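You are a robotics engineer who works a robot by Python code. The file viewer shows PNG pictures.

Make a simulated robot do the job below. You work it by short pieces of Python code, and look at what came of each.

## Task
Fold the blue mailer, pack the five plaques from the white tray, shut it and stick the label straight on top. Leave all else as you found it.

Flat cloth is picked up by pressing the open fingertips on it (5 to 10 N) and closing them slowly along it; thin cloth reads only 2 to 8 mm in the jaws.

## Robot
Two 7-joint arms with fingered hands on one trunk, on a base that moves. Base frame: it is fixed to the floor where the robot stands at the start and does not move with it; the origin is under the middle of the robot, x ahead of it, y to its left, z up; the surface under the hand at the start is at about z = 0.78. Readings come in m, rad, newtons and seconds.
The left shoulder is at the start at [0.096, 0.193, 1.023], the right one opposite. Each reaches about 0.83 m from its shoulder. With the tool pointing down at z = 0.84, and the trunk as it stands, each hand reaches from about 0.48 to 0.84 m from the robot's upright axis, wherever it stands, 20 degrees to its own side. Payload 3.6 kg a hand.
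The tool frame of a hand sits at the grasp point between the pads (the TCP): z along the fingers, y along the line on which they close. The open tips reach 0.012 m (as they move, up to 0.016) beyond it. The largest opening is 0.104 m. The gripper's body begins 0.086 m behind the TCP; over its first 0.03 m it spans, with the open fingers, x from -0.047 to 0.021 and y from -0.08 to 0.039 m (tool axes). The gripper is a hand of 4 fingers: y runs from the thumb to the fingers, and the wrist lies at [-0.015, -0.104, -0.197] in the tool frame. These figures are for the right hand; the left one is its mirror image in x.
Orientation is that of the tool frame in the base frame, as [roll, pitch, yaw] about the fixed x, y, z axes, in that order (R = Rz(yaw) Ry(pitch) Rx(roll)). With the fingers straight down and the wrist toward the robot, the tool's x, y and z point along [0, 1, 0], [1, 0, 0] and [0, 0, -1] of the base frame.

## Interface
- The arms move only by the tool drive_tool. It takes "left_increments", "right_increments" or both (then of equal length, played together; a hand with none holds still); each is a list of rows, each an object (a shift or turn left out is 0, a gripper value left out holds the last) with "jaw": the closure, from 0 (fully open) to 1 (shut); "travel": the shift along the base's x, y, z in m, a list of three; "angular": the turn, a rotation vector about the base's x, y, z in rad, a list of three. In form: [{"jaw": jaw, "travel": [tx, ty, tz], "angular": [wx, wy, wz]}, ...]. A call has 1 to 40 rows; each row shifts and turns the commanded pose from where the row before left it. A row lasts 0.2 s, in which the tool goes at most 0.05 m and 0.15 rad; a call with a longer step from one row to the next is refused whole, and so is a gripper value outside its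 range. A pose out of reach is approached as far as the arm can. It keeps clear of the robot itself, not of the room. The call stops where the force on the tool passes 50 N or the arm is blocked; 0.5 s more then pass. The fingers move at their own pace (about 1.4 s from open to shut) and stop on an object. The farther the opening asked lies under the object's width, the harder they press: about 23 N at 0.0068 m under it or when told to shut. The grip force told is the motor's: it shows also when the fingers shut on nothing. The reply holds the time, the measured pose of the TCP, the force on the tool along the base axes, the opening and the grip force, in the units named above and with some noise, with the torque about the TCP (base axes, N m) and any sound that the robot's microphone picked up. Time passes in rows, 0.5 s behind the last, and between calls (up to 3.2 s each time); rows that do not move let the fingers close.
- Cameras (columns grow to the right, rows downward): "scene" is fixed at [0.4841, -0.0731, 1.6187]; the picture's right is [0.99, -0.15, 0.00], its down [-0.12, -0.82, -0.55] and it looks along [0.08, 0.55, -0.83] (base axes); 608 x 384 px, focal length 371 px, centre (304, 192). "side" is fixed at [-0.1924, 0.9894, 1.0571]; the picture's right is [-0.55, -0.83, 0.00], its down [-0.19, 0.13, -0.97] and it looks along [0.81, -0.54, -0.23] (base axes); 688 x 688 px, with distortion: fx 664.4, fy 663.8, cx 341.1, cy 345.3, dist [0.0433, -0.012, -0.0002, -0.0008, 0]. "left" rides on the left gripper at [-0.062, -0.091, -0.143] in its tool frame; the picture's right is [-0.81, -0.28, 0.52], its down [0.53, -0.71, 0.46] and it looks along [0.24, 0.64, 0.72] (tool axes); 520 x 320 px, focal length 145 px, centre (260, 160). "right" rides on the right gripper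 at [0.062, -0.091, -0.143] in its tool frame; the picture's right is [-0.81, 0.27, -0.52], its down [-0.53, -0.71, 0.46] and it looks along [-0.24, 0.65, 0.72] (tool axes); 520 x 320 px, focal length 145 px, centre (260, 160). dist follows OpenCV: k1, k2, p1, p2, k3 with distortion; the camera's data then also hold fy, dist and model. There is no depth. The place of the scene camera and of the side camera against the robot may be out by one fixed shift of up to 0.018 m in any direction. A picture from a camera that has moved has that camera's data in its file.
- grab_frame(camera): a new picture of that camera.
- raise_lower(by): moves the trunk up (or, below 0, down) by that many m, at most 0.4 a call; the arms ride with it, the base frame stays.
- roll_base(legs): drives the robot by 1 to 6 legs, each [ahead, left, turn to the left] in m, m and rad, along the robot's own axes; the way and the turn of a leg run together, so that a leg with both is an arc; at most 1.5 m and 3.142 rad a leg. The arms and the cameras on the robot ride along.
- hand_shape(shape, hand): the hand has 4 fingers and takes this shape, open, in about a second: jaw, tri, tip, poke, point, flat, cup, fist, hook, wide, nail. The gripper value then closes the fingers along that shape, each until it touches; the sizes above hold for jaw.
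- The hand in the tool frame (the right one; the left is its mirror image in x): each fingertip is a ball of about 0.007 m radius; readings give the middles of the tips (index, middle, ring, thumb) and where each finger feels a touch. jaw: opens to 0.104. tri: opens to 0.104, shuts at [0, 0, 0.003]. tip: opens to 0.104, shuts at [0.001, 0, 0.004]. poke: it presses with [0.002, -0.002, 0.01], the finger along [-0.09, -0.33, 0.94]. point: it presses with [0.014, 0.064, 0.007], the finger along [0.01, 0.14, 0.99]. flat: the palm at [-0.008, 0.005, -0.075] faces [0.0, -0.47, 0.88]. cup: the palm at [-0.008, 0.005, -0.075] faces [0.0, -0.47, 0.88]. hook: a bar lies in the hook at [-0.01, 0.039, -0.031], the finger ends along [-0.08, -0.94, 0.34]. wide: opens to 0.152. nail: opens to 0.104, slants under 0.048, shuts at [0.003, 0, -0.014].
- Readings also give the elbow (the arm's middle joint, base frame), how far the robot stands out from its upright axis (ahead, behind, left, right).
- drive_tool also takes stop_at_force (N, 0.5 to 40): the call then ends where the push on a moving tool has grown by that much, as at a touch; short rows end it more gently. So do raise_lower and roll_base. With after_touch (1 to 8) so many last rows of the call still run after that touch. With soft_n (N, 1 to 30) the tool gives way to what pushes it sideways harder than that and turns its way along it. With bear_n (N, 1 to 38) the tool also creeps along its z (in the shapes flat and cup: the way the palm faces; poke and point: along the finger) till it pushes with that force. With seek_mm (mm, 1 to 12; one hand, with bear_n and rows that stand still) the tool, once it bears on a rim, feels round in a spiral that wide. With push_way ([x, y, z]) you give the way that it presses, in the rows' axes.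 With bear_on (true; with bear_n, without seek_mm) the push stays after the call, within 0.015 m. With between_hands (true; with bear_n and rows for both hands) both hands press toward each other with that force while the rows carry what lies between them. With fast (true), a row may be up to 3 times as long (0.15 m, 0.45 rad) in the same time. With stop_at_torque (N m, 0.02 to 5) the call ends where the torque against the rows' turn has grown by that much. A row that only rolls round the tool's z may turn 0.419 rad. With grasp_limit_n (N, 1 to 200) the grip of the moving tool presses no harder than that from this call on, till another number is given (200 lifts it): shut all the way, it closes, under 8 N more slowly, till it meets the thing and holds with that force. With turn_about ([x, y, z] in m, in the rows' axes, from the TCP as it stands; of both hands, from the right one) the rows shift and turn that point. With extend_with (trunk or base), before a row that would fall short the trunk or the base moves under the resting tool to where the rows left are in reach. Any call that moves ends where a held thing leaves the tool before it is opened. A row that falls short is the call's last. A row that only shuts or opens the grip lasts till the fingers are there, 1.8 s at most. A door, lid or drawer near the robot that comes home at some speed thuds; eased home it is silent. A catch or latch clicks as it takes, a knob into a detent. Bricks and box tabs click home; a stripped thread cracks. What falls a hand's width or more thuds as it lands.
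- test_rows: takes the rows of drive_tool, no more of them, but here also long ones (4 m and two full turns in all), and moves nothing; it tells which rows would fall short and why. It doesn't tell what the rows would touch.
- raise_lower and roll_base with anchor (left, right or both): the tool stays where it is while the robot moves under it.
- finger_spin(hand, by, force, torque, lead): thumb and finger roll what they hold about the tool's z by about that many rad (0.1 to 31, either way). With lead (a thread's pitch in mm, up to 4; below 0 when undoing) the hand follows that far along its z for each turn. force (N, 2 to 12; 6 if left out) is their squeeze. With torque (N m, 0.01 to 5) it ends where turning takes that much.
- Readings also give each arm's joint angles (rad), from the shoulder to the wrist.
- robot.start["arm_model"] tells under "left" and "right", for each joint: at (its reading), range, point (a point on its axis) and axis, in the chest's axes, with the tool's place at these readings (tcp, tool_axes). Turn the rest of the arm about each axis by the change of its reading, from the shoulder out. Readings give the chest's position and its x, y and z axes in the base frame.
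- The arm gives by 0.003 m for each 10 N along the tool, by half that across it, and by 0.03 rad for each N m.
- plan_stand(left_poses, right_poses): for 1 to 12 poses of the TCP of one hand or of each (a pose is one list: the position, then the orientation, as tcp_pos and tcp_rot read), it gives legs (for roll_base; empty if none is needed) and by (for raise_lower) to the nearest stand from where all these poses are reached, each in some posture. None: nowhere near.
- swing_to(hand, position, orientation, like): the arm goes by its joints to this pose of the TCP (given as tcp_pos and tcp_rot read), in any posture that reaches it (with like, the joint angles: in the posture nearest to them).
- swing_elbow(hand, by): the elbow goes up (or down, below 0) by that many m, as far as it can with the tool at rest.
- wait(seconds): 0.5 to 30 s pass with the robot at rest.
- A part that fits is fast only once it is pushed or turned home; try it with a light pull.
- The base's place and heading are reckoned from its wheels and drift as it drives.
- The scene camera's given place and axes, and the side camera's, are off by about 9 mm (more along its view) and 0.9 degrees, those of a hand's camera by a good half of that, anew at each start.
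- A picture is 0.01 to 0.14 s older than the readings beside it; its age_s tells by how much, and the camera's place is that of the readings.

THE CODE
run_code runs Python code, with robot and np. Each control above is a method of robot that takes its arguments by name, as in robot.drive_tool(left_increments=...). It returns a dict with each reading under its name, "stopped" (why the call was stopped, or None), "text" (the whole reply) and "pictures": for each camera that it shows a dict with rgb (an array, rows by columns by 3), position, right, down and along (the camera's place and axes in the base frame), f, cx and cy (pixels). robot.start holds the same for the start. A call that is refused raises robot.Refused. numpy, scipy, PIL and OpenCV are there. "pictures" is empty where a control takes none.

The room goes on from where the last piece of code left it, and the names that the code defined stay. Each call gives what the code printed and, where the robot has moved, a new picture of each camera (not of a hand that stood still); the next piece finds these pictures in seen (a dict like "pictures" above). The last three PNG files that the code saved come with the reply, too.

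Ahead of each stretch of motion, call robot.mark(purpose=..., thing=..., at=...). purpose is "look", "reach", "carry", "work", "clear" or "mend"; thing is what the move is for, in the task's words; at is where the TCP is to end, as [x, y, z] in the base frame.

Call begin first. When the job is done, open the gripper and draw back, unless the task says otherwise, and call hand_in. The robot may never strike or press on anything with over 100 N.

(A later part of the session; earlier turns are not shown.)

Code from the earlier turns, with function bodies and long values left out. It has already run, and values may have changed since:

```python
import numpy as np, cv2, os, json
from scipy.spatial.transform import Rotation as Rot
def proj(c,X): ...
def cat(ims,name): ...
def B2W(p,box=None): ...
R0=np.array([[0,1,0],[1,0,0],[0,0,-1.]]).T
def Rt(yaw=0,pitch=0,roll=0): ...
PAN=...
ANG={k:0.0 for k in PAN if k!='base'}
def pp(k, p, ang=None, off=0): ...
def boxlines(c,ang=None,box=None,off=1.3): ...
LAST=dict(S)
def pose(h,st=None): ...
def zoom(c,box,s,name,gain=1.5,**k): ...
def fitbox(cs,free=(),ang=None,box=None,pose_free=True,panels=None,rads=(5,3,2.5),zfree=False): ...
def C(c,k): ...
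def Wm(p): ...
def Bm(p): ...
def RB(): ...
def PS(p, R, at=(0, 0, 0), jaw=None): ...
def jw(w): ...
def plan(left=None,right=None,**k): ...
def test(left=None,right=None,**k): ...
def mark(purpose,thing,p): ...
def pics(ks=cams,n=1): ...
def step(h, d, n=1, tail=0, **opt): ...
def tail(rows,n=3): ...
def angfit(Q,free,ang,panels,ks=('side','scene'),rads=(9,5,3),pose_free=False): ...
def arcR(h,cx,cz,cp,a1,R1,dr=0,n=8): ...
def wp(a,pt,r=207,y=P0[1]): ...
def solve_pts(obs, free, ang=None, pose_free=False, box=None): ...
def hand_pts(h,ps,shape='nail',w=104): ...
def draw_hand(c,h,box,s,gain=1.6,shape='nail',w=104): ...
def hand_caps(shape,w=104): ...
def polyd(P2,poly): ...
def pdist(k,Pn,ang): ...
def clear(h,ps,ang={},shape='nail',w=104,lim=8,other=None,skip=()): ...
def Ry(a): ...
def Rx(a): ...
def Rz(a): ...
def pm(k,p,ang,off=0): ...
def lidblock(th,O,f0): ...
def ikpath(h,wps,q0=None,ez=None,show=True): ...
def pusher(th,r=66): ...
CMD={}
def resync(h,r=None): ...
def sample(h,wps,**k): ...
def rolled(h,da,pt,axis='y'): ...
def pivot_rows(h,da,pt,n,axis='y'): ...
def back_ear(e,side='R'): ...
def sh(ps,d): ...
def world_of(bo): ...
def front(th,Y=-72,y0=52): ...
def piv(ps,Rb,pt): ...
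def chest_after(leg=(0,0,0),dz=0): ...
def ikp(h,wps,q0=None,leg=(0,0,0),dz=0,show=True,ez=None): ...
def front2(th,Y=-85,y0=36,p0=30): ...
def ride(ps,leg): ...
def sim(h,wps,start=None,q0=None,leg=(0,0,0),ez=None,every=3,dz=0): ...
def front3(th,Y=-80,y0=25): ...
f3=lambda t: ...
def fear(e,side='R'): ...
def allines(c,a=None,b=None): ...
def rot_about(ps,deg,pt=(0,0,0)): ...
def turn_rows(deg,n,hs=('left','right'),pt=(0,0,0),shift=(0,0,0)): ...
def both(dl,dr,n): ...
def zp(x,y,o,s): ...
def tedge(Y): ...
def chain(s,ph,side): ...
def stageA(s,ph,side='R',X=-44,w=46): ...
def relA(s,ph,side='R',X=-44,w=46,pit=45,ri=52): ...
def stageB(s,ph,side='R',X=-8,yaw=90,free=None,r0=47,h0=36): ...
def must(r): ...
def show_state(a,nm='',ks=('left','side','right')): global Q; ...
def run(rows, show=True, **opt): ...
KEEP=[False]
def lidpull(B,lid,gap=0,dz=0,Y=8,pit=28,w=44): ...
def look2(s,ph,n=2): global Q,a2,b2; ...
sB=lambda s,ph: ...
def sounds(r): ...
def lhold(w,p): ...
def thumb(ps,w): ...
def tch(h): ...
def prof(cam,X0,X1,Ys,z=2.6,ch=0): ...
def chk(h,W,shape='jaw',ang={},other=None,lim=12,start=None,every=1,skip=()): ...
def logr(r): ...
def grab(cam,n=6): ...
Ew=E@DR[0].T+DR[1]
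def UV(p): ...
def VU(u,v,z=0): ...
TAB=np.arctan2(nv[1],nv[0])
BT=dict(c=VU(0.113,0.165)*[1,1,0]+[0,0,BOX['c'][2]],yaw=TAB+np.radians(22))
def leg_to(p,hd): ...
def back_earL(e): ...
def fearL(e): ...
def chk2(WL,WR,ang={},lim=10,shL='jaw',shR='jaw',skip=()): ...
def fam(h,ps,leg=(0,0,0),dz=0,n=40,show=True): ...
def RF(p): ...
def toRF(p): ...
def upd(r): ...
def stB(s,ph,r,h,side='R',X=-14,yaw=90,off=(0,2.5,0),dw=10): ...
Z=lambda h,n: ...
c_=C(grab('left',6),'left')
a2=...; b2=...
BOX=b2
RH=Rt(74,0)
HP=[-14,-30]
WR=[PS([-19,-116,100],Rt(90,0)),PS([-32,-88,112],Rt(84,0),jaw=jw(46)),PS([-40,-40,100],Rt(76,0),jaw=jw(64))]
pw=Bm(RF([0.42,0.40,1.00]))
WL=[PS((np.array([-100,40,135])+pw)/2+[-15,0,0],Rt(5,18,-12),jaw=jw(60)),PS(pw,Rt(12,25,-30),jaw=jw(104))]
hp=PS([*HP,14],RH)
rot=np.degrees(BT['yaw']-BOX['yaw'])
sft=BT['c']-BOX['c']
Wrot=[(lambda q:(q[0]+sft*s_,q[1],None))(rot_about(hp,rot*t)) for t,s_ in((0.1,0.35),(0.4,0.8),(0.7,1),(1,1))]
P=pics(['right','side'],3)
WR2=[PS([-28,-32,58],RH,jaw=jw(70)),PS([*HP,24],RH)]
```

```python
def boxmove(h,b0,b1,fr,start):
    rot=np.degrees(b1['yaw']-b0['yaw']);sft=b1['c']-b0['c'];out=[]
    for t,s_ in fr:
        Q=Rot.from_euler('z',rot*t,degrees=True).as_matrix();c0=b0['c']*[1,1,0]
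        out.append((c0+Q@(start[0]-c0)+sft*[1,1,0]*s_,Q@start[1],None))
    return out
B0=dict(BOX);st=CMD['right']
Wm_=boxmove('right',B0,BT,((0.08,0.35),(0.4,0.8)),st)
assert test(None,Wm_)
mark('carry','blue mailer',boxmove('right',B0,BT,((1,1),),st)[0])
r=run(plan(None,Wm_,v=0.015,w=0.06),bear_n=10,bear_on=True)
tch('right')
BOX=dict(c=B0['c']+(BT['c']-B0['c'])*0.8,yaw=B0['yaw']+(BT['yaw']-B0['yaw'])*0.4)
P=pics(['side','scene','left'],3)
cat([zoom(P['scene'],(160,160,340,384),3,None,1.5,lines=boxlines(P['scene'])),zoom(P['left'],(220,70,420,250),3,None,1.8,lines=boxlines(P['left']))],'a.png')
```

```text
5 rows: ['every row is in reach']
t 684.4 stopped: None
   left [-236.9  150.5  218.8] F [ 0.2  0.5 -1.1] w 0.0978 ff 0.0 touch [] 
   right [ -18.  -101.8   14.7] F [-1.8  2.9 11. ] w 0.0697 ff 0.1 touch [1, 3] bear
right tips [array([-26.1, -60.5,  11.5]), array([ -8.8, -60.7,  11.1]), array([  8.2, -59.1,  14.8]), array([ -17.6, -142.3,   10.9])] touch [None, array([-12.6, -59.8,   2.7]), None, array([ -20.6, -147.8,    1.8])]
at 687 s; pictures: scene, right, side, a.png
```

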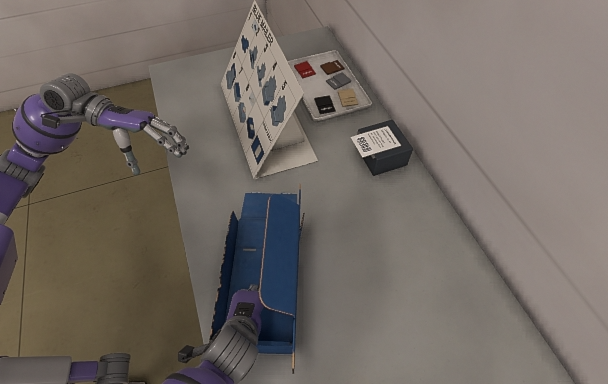

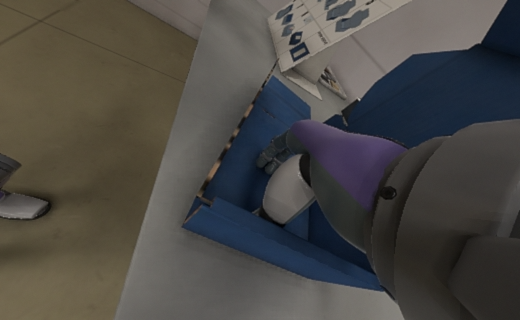

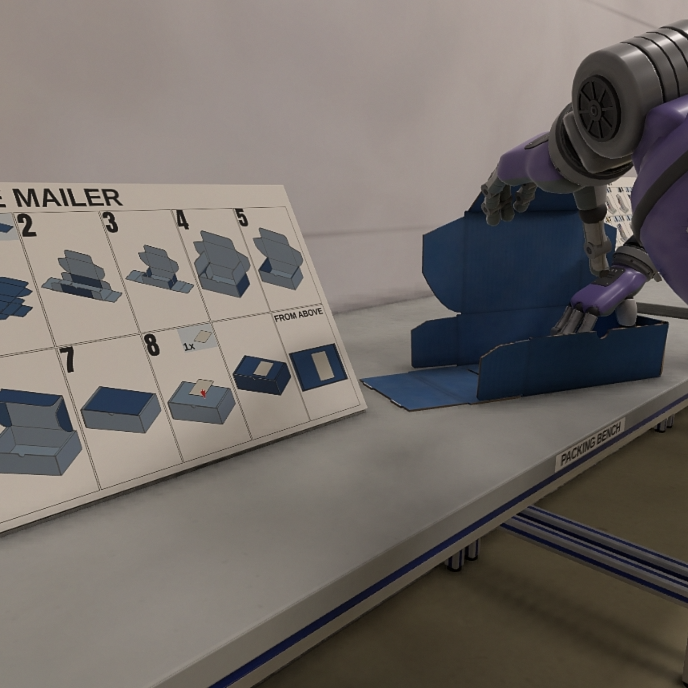

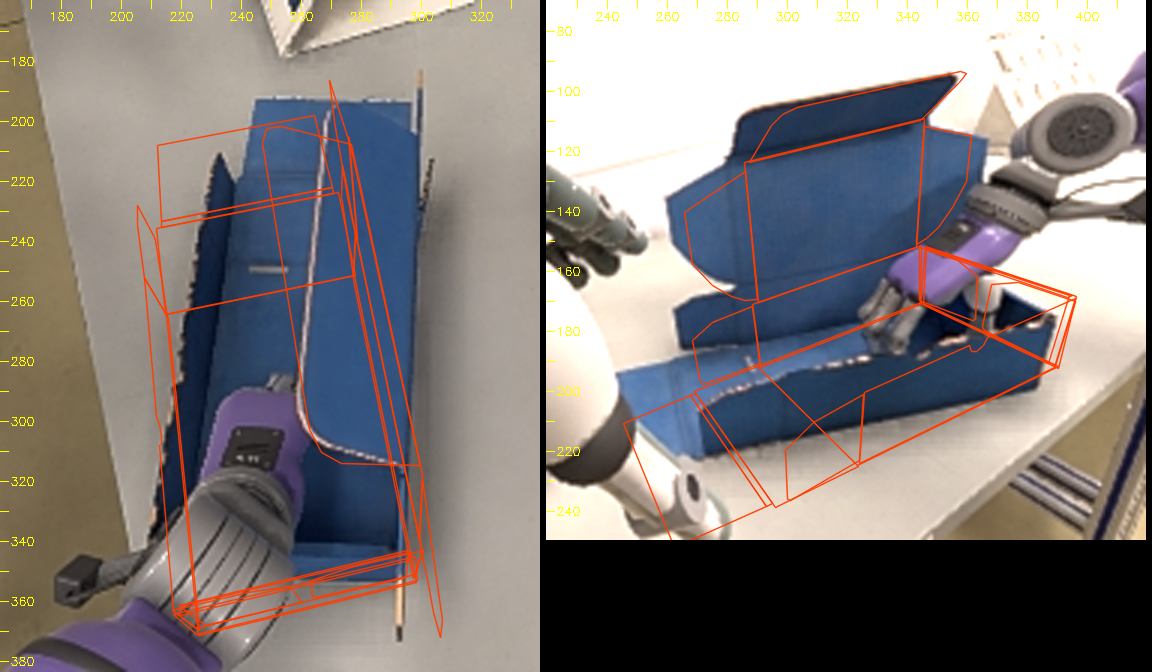

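```python
def coarse(cams,b0,dxs,dys,dyaws,panels=('B','wL','eFL','F','sL','iL','lid','tuck')):
    best=None;G=[]
    for c in cams:
        g=cv2.GaussianBlur(c['rgb'].astype(np.float32),(0,0),0.8);m=((g[...,2]-g[...,0])/(g.sum(2)+20)>0.12).astype(np.float32);G.append(m)
    polys=[pp(k,np.array(PAN[k][3],float)) for k in PAN]
    for dx in dxs:
      for dy in dys:
        for dw in dyaws:
            b=dict(c=b0['c']+np.array([dx,dy,0])/1000,yaw=b0['yaw']+np.radians(dw));s=0
            for c,m in zip(cams,G):
                im=np.zeros(m.shape,np.uint8)
                for q in polys:cv2.fillPoly(im,[np.round(proj(c,B2W(q,b))*4).astype(np.int32)],1,shift=2)
                s+=(im*(m-0.45)).sum()/m.sum()
            if best is None or s>best[0]:best=(s,dx,dy,dw,b)
    print('coarse',np.round(best[:4],2));return best[4]
b=coarse([P['scene'],P['side']],B0,range(-50,-5,10),range(-80,-30,10),range(0,13,3))
a2,b2=fitbox([P['side'],P['scene'],P['left']],free=['B','lid','F'],box=b,panels=['B','wL','eBL','eFL','F','sL','iL','lid','tuck','base','sR'],pose_free=True,rads=(8,5,3,2))
BOX=b2;ANG.update({k:float(v) for k,v in a2.items()})
cat([zoom(P['scene'],(160,160,340,384),3,None,1.5,lines=boxlines(P['scene'])),zoom(P['left'],(220,70,420,250),3,None,1.8,lines=boxlines(P['left']))],'a.png')
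tch('right');print(np.degrees(BOX['yaw']),UV(BOX['c']),Bm(pose('right')[0]))
def eul(h): return Rot.from_matrix(RB().T@pose(h)[1]@R0.T).as_euler('ZYX',degrees=True).round(1)*[1,-1,1]
print(eul('right'))
```

```text
coarse [  0.72 -10.   -40.     6.  ]
fit n [94, 78, 136] rms 0.82 dxy,yaw,z [-4.15 -2.47 -1.68  0.  ] {'B': np.float64(83.7), 'lid': np.float64(5.0), 'F': np.float64(88.1)}
right tips [array([-24.5, -14. ,  11.5]), array([ -7.2, -15.5,  11.1]), array([  9.9, -15.2,  14.8]), array([-22.2, -96.2,  10.9])] touch [None, array([-10.9, -14.4,   2.7]), None, array([ -25.6, -101.5,    1.8])]
-10.54025079611634 [ 0.14404601  0.19966534 -0.77998638] [-19.48569007 -55.7805316   14.66876631]
[88.5  0.1 -0.2]
at 687 s; pictures: a.png
```

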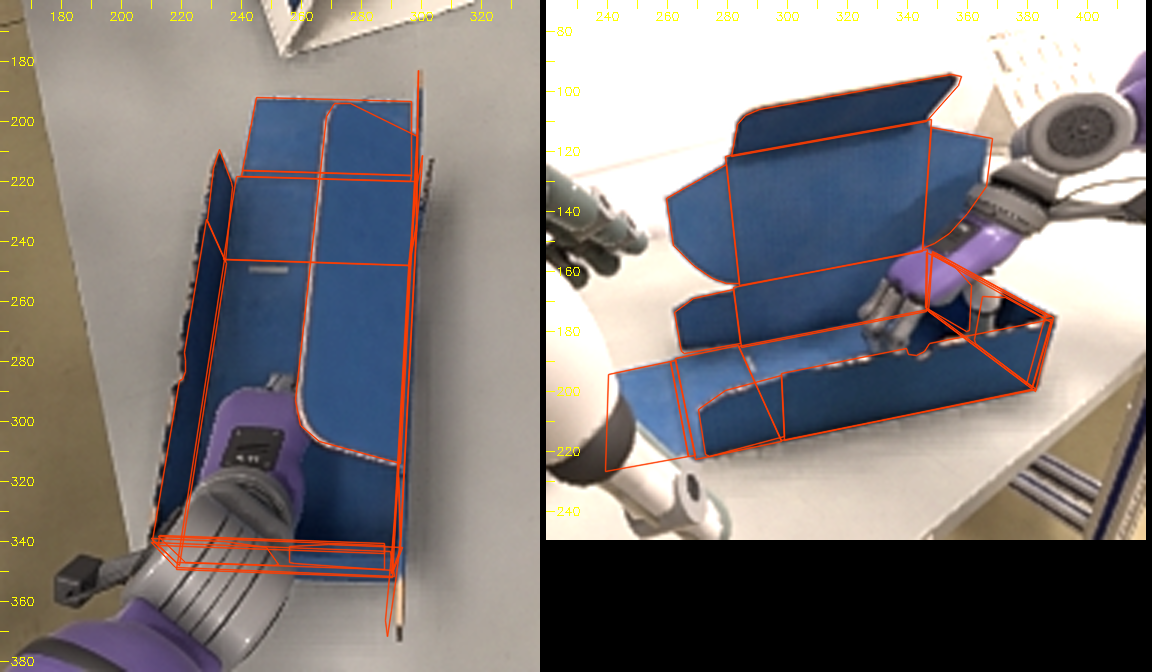

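```python
resync('right')
RH=Rt(80,0)
WR=[PS([-17,-46,20],Rt(85,0),jaw=jw(86)),PS([-14,-30,19],RH,jaw=0.0)]
chk('right',WR,lim=4)
assert test(None,WR)
mark('mend','mailer floor',PS([-14,-30,14],RH))
r=must(run(tail(plan(None,WR),1)))
r=run(Z('right',6),bear_n=10,bear_on=True)
tch('right')
B0=dict(BOX);st=CMD['right']
Wm_=boxmove('right',B0,BT,((0.3,0.3),),st)
assert test(None,Wm_)
mark('carry','blue mailer',boxmove('right',B0,BT,((1,1),),st)[0])
r=run(plan(None,Wm_,v=0.015,w=0.06),bear_n=10,bear_on=True)
BOX=dict(c=B0['c']+(BT['c']-B0['c'])*0.3,yaw=B0['yaw']+(BT['yaw']-B0['yaw'])*0.3)
tch('right')
P=pics(['side','scene','left'],3)
cat([zoom(P['scene'],(160,160,340,384),3,None,1.5,lines=boxlines(P['scene'])),zoom(P['left'],(220,70,420,250),3,None,1.8,lines=boxlines(P['left']))],'a.png')
```

```text
0 [-19. -56.  11.] ['th-base -1', 'f-base -1', 'th-eFR 2', 'th-tR 1', 'th-iR -1', 'f-table 1']
   1 [-18. -49.  19.] ['th-iR 4']
3 rows: ['every row is in reach']
t 690.8 stopped: None
   left [-217.9  211.   219.4] F [0.3 0.4 0.3] w 0.0978 ff 0.0 touch [] 
   right [-12.4 -32.3  16.6] F [-0.3 -0.9  0.4] w 0.0976 ff 0.1 touch [] 
t 692.7 stopped: None
   left [-218.3  210.   220. ] F [-0.1  0.1 -0.1] w 0.0978 ff 0.0 touch [] 
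   right [-12.3 -30.9  14. ] F [-0.9 -1.7  7.6] w 0.0979 ff 0.1 touch [1, 3] bear
right tips [array([-9.2, 27.6, 12.4]), array([ 7.9, 24.4, 11.8]), array([24.9, 24.2, 15.1]), array([-21.9, -90.4,  11.3])] touch [None, array([ 7.5, 28.6,  4.4]), None, array([-22.2, -89.5,   4.1])]
3 rows: ['every row is in reach']
t 694.8 stopped: None
   left [-218.1  210.5  219.8] F [-0.3 -0.1 -0.6] w 0.0978 ff 0.1 touch [] 
   right [ -9.4 -42.6  11.6] F [0.3 3.3 8.4] w 0.0991 ff 0.1 touch [1, 3] bear
right tips [array([-7.2, 30.8,  9.7]), array([11.1, 33.1,  9.9]), array([26.8, 26.9, 12.6]), array([-21.6, -87.1,   9.2])] touch [None, array([ 9.1, 35.5,  2.7]), None, array([-21.8, -87.2,   2.7])]
at 698 s; pictures: scene, right, side, a.png
```

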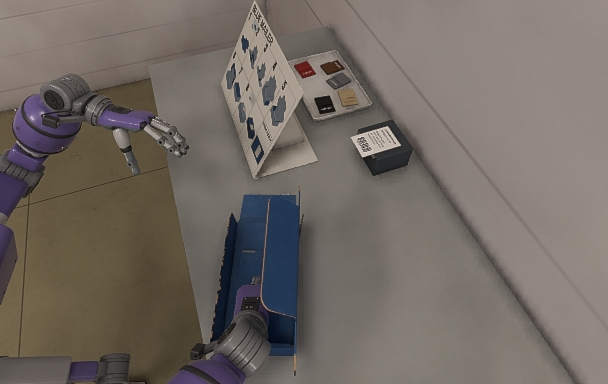

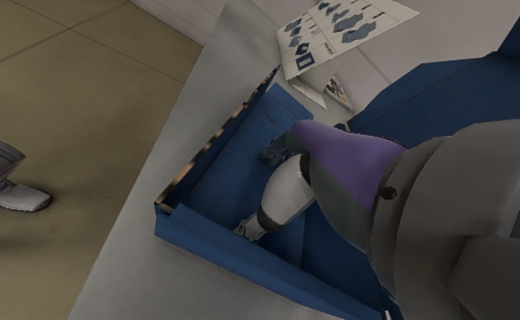

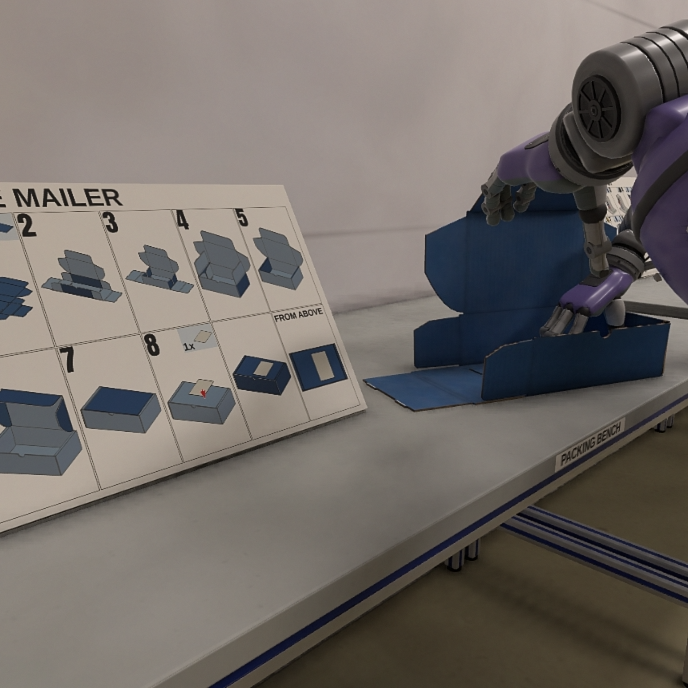

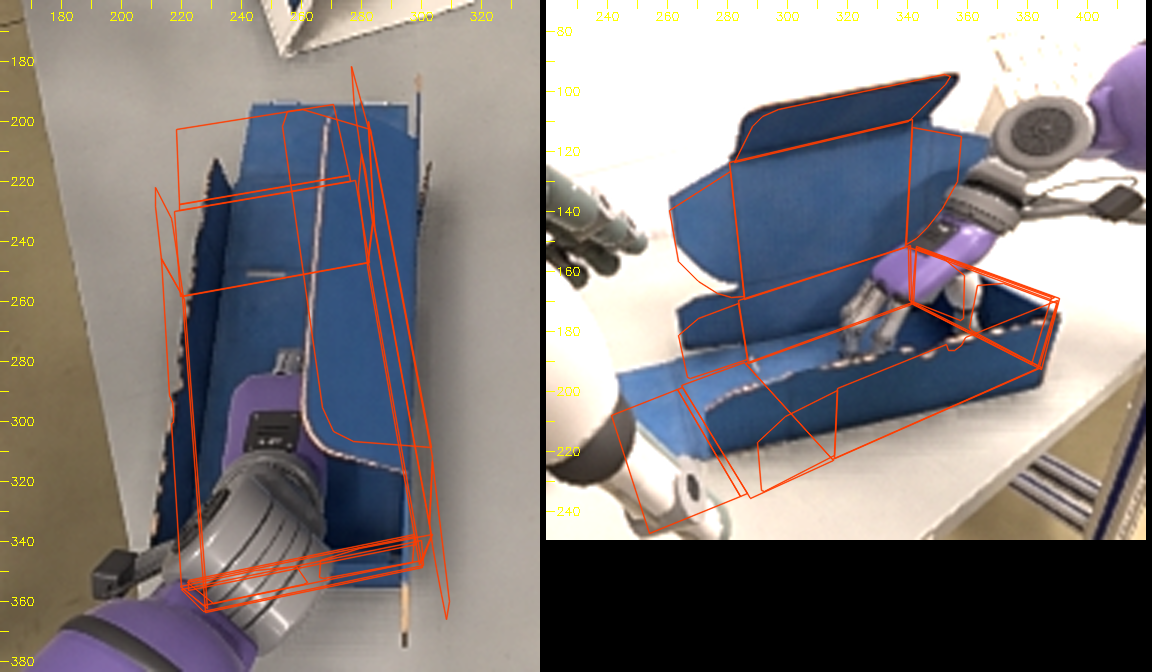

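```python
a2,b2=fitbox([P['side'],P['scene'],P['left']],free=['B','lid','F'],box=B0,panels=['B','wL','eBL','eFL','F','sL','iL','lid','tuck','base','sR'],pose_free=True,rads=(8,5,3,2))
BOX=b2;ANG.update({k:float(v) for k,v in a2.items()});resync('right');print(Bm(pose('right')[0]),eul('right'))
p0=pose('right')
WR=[(*sh(p0,[-3,3,12])[:2],jw(90)),PS([-34,-44,70],Rt(88,0),jaw=jw(56)),PS([-38,-62,104],Rt(88,0),jaw=jw(36)),PS([-22,-108,108],Rt(90,0),jaw=jw(28)),PS([-12,-116,88],Rt(90,0)),PS([-10,-116,42],Rt(90,0))]
chk('right',WR,lim=7)
assert test(None,WR)
mark('mend','mailer right wall',WR[-1])
r=must(run(plan(None,WR[:-1])))
r=must(run(plan(None,WR[-1:],n=4),stop_at_force=6))
c=C(grab('right',3),'right');zoom(c,(160,80,380,300),4,'a.png',2.2,lines=allines(c))
tch('right')
```

```text
fit n [92, 77, 137] rms 0.64 dxy,yaw,z [-0.72 -4.33  0.58  0.  ] {'B': np.float64(83.6), 'lid': np.float64(4.7), 'F': np.float64(88.4)}
[ -9.89630684 -38.13255109  11.56794595] [92.5  1.  -0.3]
   0 [-10. -39.   9.] ['th-base -4', 'f-base -3', 'th-table -1']
   1 [-12. -36.  18.] ['th-base 5', 'f-base 6']
10 rows: ['every row is in reach']
t 702.1 stopped: None
   left [-216.2  218.6  220.8] F [-0.5 -0.1 -0.1] w 0.0978 ff 0.1 touch [] 
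   right [ -12.4 -118.8   88.3] F [ 0.1  0.6 -0.4] w 0.0276 ff 0.1 touch [] 
t 704.6 stopped: None
   left [-216.3  218.5  220.7] F [ 0.5 -0.7 -1.3] w 0.0978 ff 0.1 touch [] 
   right [ -11.8 -119.    40.9] F [-1.3 -0.3  0.6] w 0.0261 ff 0.1 touch [] 
right tips [array([-17.8, -98.1,  36.7]), array([ -0.9, -97.9,  36.9]), array([ 15.8, -96.9,  40. ]), array([ -12.1, -141.6,   38.8])] touch []
at 706 s; pictures: scene, right, side, a.png
```

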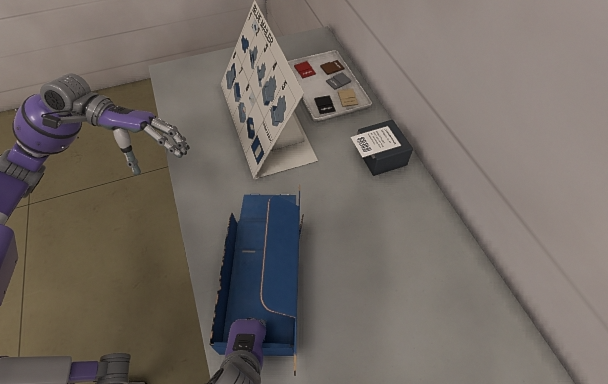

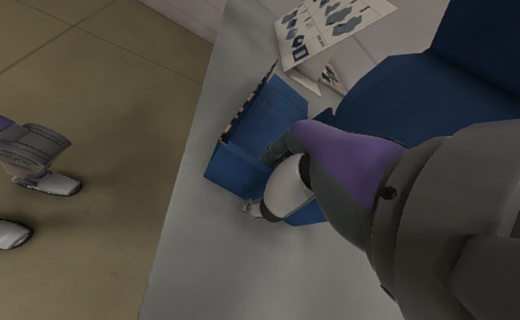

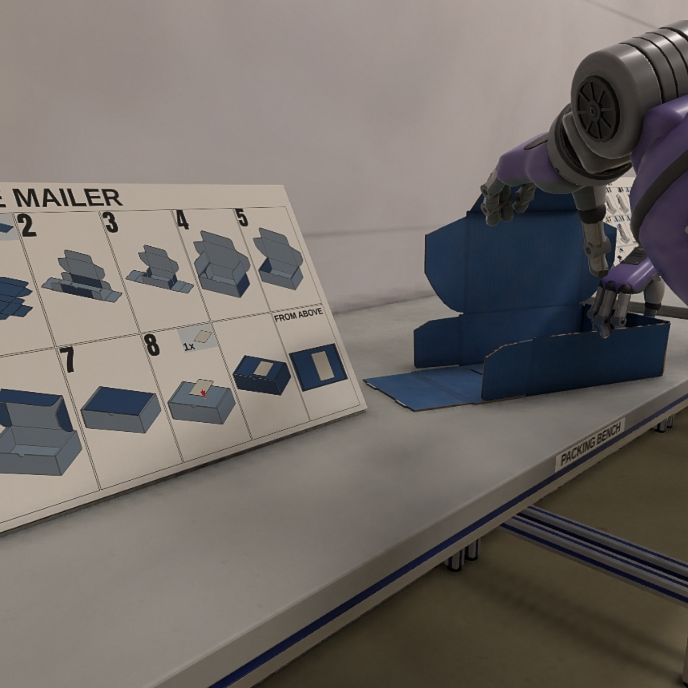

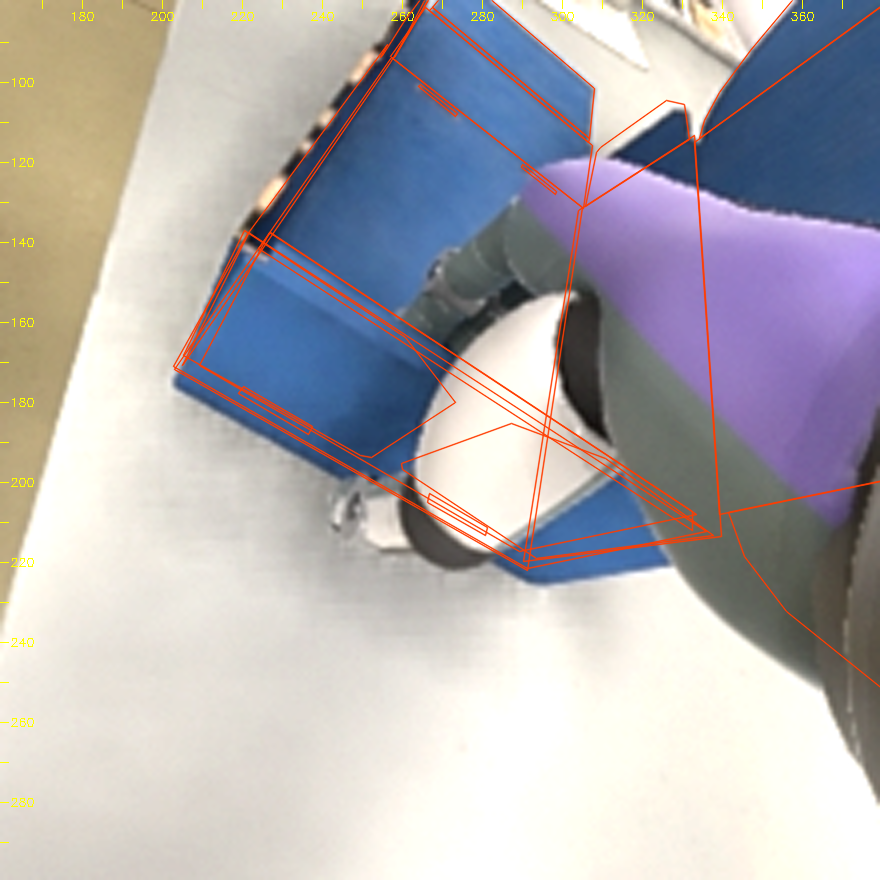

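```python
resync('right')
B0=dict(BOX);st=CMD['right']
BOX=BT;leg=leg_to(Wm([-565,215,0]),BOX['yaw']+np.radians(-9));BOX=B0
print(np.round(leg,3),LAST['right_joint angles'],LAST['left_joint angles'])
Wr=boxmove('right',B0,BT,((0.3,0.4),(0.65,0.8),(1,1)),st)
q=LAST['right_joint angles']
for t in(0.33,0.66,1):q=ikp('right',[st],q,np.array(leg)*t)[0][0]
ikp('right',Wr,q,leg)
print('rotation first');print(test(None,Wr[:1]),test(None,Wr[:2]),test(None,Wr))
```

```text
[ 0.001 -0.037  0.469] [2.442, 0.326, -1.967, 1.347, -0.853, 0.801, 2.414] [0.134, 1.061, 1.236, 2.025, 1.859, -1.23, 0.145]
  q [ 2.52  0.54 -2.05  1.52 -0.9   0.73  2.51] err 0.0 elb [-132. -463.  316.] wr [   5. -220.  240.] d 0.475
  q [ 2.6   0.75 -2.15  1.67 -0.97  0.68  2.59] err 0.0 elb [-114. -470.  323.] wr [   5. -220.  240.] d 0.447
  q [ 2.72  0.96 -2.27  1.79 -1.05  0.67  2.68] err 0.0 elb [-100. -476.  323.] wr [   5. -220.  240.] d 0.421
  q [ 2.59  0.97 -2.13  1.61 -0.87  0.87  2.25] err 0.0 elb [ -94. -473.  303.] wr [  48. -229.  240.] d 0.458
  q [ 2.48  0.89 -2.03  1.35 -0.73  1.13  1.87] err 0.0 elb [ -84. -445.  290.] wr [  95. -223.  240.] d 0.505
  q [ 2.39  0.72 -1.97  1.01 -0.67  1.4   1.54] err 0.0 elb [ -75. -389.  278.] wr [ 138. -196.  240.] d 0.554
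rotation first
3 rows: ['every row is in reach']
6 rows: ['every row is in reach']
9 rows: ['right hand would fall short: row 7, 8, 9 (row 7: the arm is stretched; short by 0.004 m and 0.035 rad; no clear posture reaches the last pose from here; it does with the base 0.1 m ahead and 0.0 to the left; it does with the tool turned by [0.297, -0.436, 0.017] rad about the base axes; with extend_with the robot looks for a place from which the rows are in reach)']
True True False
at 708 s; pictures: scene, side
```

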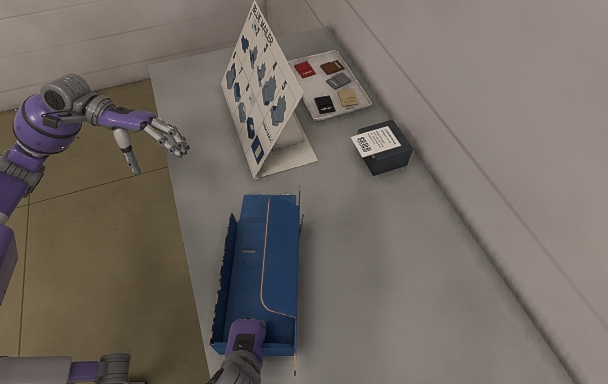

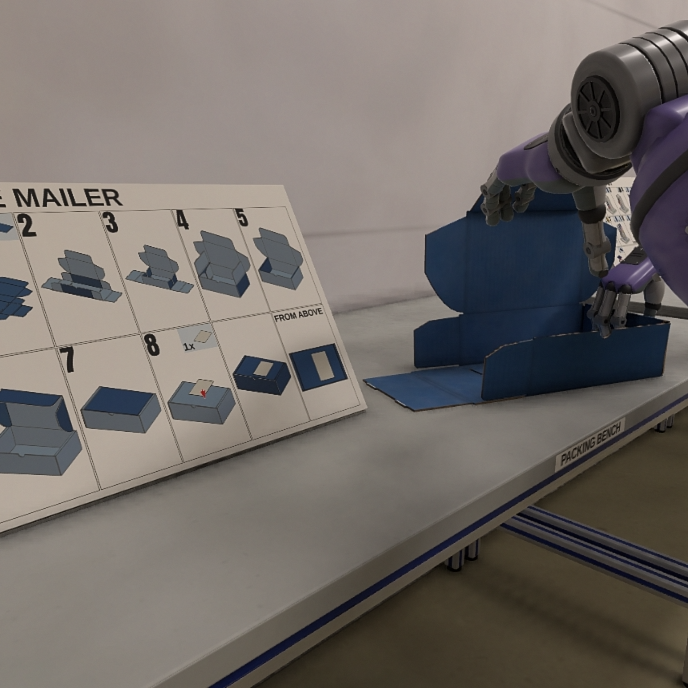

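```python
KEEP[0]=False
r=run({'right_increments':[dict(jaw=1.0)]},grasp_limit_n=16)
tch('right')
mark('carry','blue mailer',Wr[-1])
r=robot.roll_base(legs=[[float(x) for x in leg]],anchor='right');upd(r);print(r['stopped'],r['robot x, y, heading'],Bm(pose('right')[0]),eul('right'),r['right_force'])
resync('left');resync('right')
st=CMD['right'];Wr=boxmove('right',B0,BT,((0.3,0.4),(0.65,0.8),(1,1)),st)
Wr=[(w[0]+[0,0,0.0005],w[1],None) for w in Wr]
assert test(None,Wr)
r=run(plan(None,Wr,v=0.02,w=0.07))
BOX=dict(BT);tch('right')
P=pics(n=4)
cat([zoom(P['scene'],(140,160,340,384),3,None,1.5,lines=boxlines(P['scene'])),zoom(P['side'],(400,150,688,450),2,None,1.8,lines=boxlines(P['side']))],'a.png')
```

```text
t 711.9 stopped: None
   left [-216.2  218.6  220.7] F [-0.1 -0.2 -0.1] w 0.0978 ff 0.0 touch [] 
   right [ -11.9 -118.8   40.9] F [-0.1  0.2  0.2] w 0.003 ff 16.6 touch [0, 1, 2, 3] 
right tips [array([ -17.5, -110.8,   36.7]), array([  -1.6, -111. ,   36.7]), array([  15.4, -112.3,   40.9]), array([ -12.6, -129.5,   38.5])] touch [array([ -18.2, -114.9,   37. ]), array([  -0.8, -115.5,   36.1]), array([  16.1, -116.7,   39.2]), array([ -12.9, -124.8,   38.3])]
None [-0.189, 0.0397, 0.392] [  -6.77662292 -132.21096292   41.66794595] [89.1 -1.4  0.3] [0.8, -0.5, -0.5]
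9 rows: ['every row is in reach']
t 719.6 stopped: None
   left [-430.9  297.7  219.4] F [-0.4  0.4 -0.1] w 0.0978 ff 0.2 touch [] 
   right [  67.3 -142.6   40.6] F [ 0.1 -0.4 -0.2] w 0.0028 ff 16.1 touch [0, 1, 2, 3] 
right tips [array([ -15.5, -124.2,   36.6]), array([   2.9, -126.1,   35.9]), array([  17.2, -128.1,   40.1]), array([ -10.8, -144.2,   37.3])] touch [array([ -15.4, -127.9,   36.3]), array([   0.7, -131.4,   36.3]), array([  16. , -133.6,   39.8]), array([  -9.6, -139. ,   36.9])]
at 725 s; pictures: scene, right, left, side, a.png
```

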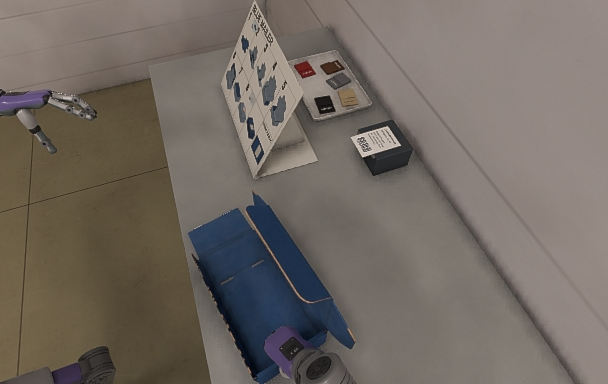

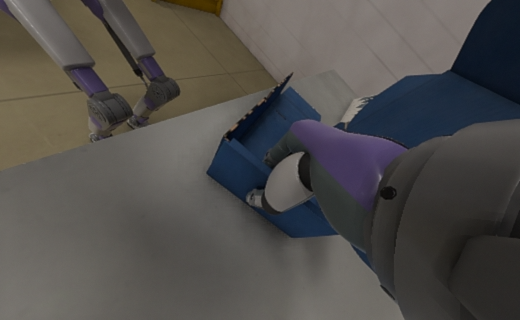

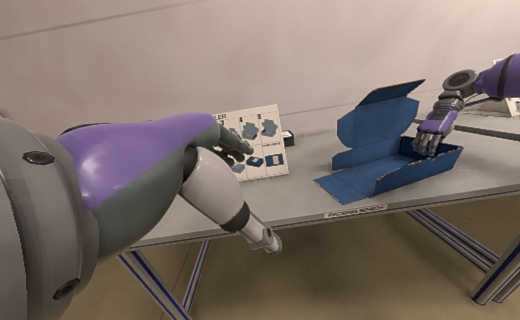

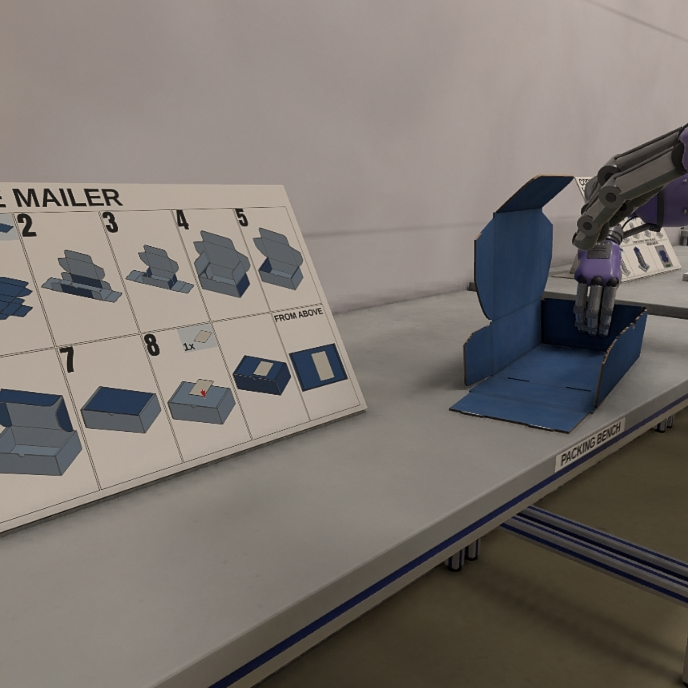

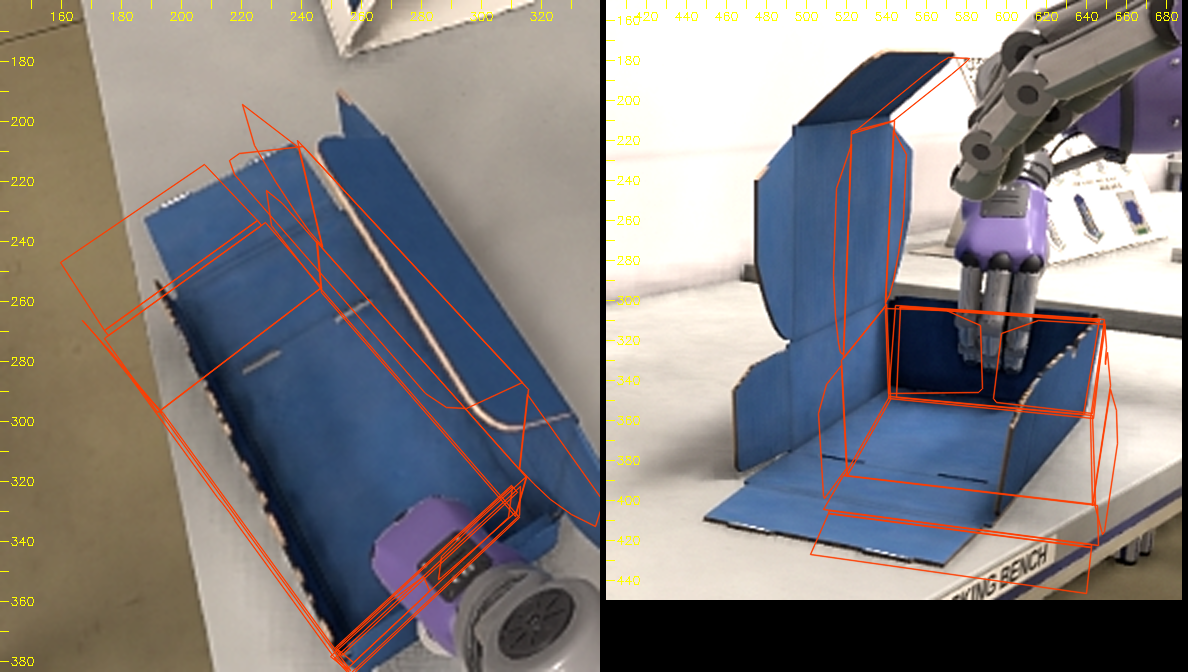

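```python
PN=['B','wL','wR','eBL','eFL','F','sL','iL','lid','tuck','base','sR']
b=coarse([P['scene'],P['side']],BT,range(0,50,10),range(-30,20,10),range(-15,-2,3))
aw,bw=fitbox([P['side'],P['scene']],free=['B','lid','F','tuck'],box=b,panels=PN,pose_free=True,rads=(8,5,3,2))
ao,bo=fitbox([P['left'],P['right']],free=[],ang=aw,box=bw,panels=PN,pose_free=True,rads=(6,4,3,2))
cat([zoom(P['scene'],(140,160,360,384),2.5,None,1.5,lines=boxlines(P['scene'],aw,bw)),zoom(P['side'],(400,150,688,450),2,None,1.8,lines=boxlines(P['side'],aw,bw))],'a.png')
cat([zoom(P['left'],(290,60,490,220),3.5,None,1.5,lines=boxlines(P['left'],aw,bo)),zoom(P['right'],(190,50,390,260),2.6,None,2.2,lines=boxlines(P['right'],aw,bo))],'b.png')
print(UV(bw['c']),np.degrees(bw['yaw']),UV(bo['c']),np.degrees(bo['yaw']))
```

```text
coarse [ 0.82 30.    0.   -9.  ]
fit n [134, 155] rms 0.97 dxy,yaw,z [ 1.32 -2.49 -0.5   0.  ] {'B': np.float64(83.1), 'lid': np.float64(4.4), 'F': np.float64(87.7), 'tuck': np.float64(47.8)}
fit n [182, 95] rms 0.80 dxy,yaw,z [ 1.88 -1.04 -0.32 -0.  ] {}
[ 0.14324167  0.15647781 -0.77998759] 23.68458101439185 [ 0.14488114  0.15508985 -0.77998867] 23.36446350664258
at 725 s; pictures: a.png, b.png
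```

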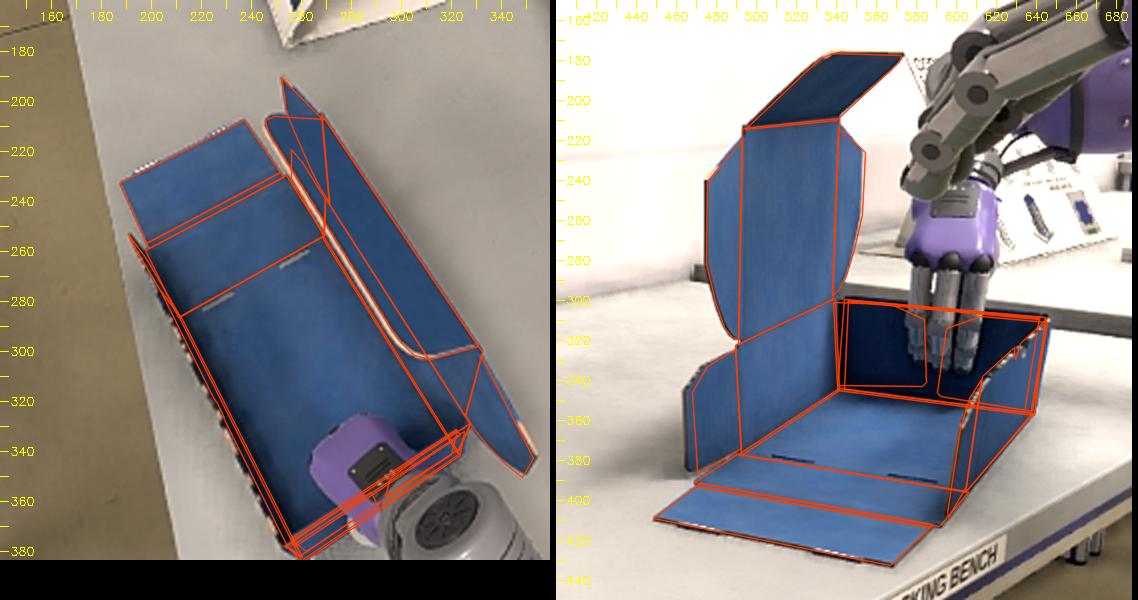

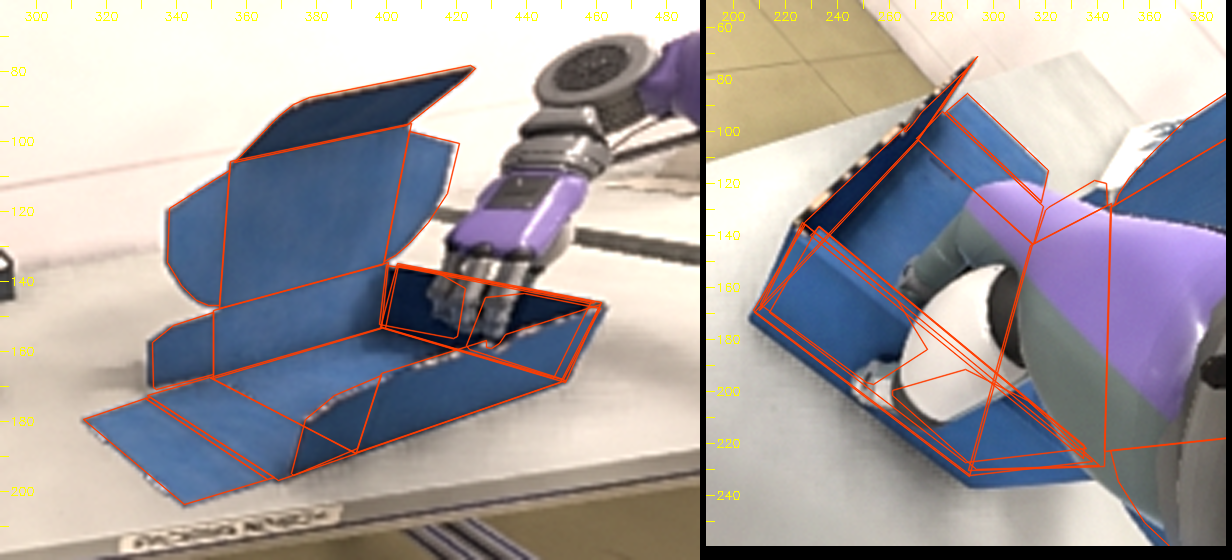

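```python
BOX=bo;ANG.update({k:float(v) for k,v in aw.items()})
B0=dict(BOX);BT2=dict(c=VU(0.112,0.160)*[1,1,0]+[0,0,BOX['c'][2]],yaw=TAB+np.radians(23))
st=CMD['right'];Wr=boxmove('right',B0,BT2,((0.5,0.5),(1,1)),st)
assert test(None,Wr)
r=run(plan(None,Wr,v=0.015,w=0.05))
P=pics(n=4)
b=coarse([P['scene'],P['side']],BT2,range(-10,21,10),range(-10,11,10),range(-6,4,3))
aw,bw=fitbox([P['side'],P['scene']],free=['B','lid','F','tuck'],box=b,panels=PN,pose_free=True,rads=(8,5,3,2))
ao,bo=fitbox([P['left']],free=[],ang=aw,box=bw,panels=PN,pose_free=True,rads=(6,4,3,2))
print(UV(bw['c']),np.degrees(bw['yaw']),UV(bo['c']),np.degrees(bo['yaw']))
BOX=bo;ANG.update({k:float(v) for k,v in aw.items()});print('edge',Bm(Ew[[12,15,18,21,24]]).round());tch('right');print(eul('right'),Bm(RF([0,0,0])))
cat([zoom(P['scene'],(140,160,360,384),2.5,None,1.5,lines=boxlines(P['scene'],aw,bw)),zoom(P['left'],(290,60,490,240),3.5,None,1.5,lines=boxlines(P['left'],aw,bo)+[proj(P['left'],Ew[8:26])])],'a.png')
```

```text
3 rows: ['every row is in reach']
t 728.3 stopped: None
   left [-191.5  525.4  219.8] F [-0.  -0.1  0.7] w 0.0978 ff 0.0 touch [] 
   right [ -23.1 -103.2   41.5] F [ 0.2 -0.4  0.6] w 0.0023 ff 16.0 touch [0, 1, 2, 3] 
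coarse [0.75 0.   0.   0.  ]
fit n [75, 139] rms 0.99 dxy,yaw,z [-0.2   2.17  0.19  0.  ] {'B': np.float64(82.6), 'lid': np.float64(5.5), 'F': np.float64(86.2), 'tuck': np.float64(46.5)}
fit n [104] rms 0.60 dxy,yaw,z [-6.48 -3.28  3.24 -0.  ] {}
[ 0.11222228  0.16217073 -0.77998832] 34.37314312834594 [ 0.10522689  0.16020601 -0.77998841] 37.60914253165553
edge [[-139.  -43.   -0.]
 [ -99.   38.   -0.]
 [ -59.  119.   -0.]
 [ -18.  199.   -0.]
 [  22.  280.   -0.]]
right tips [array([ -19.6, -109.2,   37.5]), array([  -2.9, -108.4,   36.8]), array([  11.5, -108.8,   41.1]), array([ -13.5, -126.6,   38.9])] touch [array([ -20.3, -113.2,   37.6]), array([  -4.3, -114. ,   37.3]), array([  12. , -115.4,   40.8]), array([ -13.5, -122.3,   38.5])]
[95.3 -1.2  0.5] [-528.19241221  249.56984722 -780.02920724]
at 733 s; pictures: scene, right, side, a.png
```

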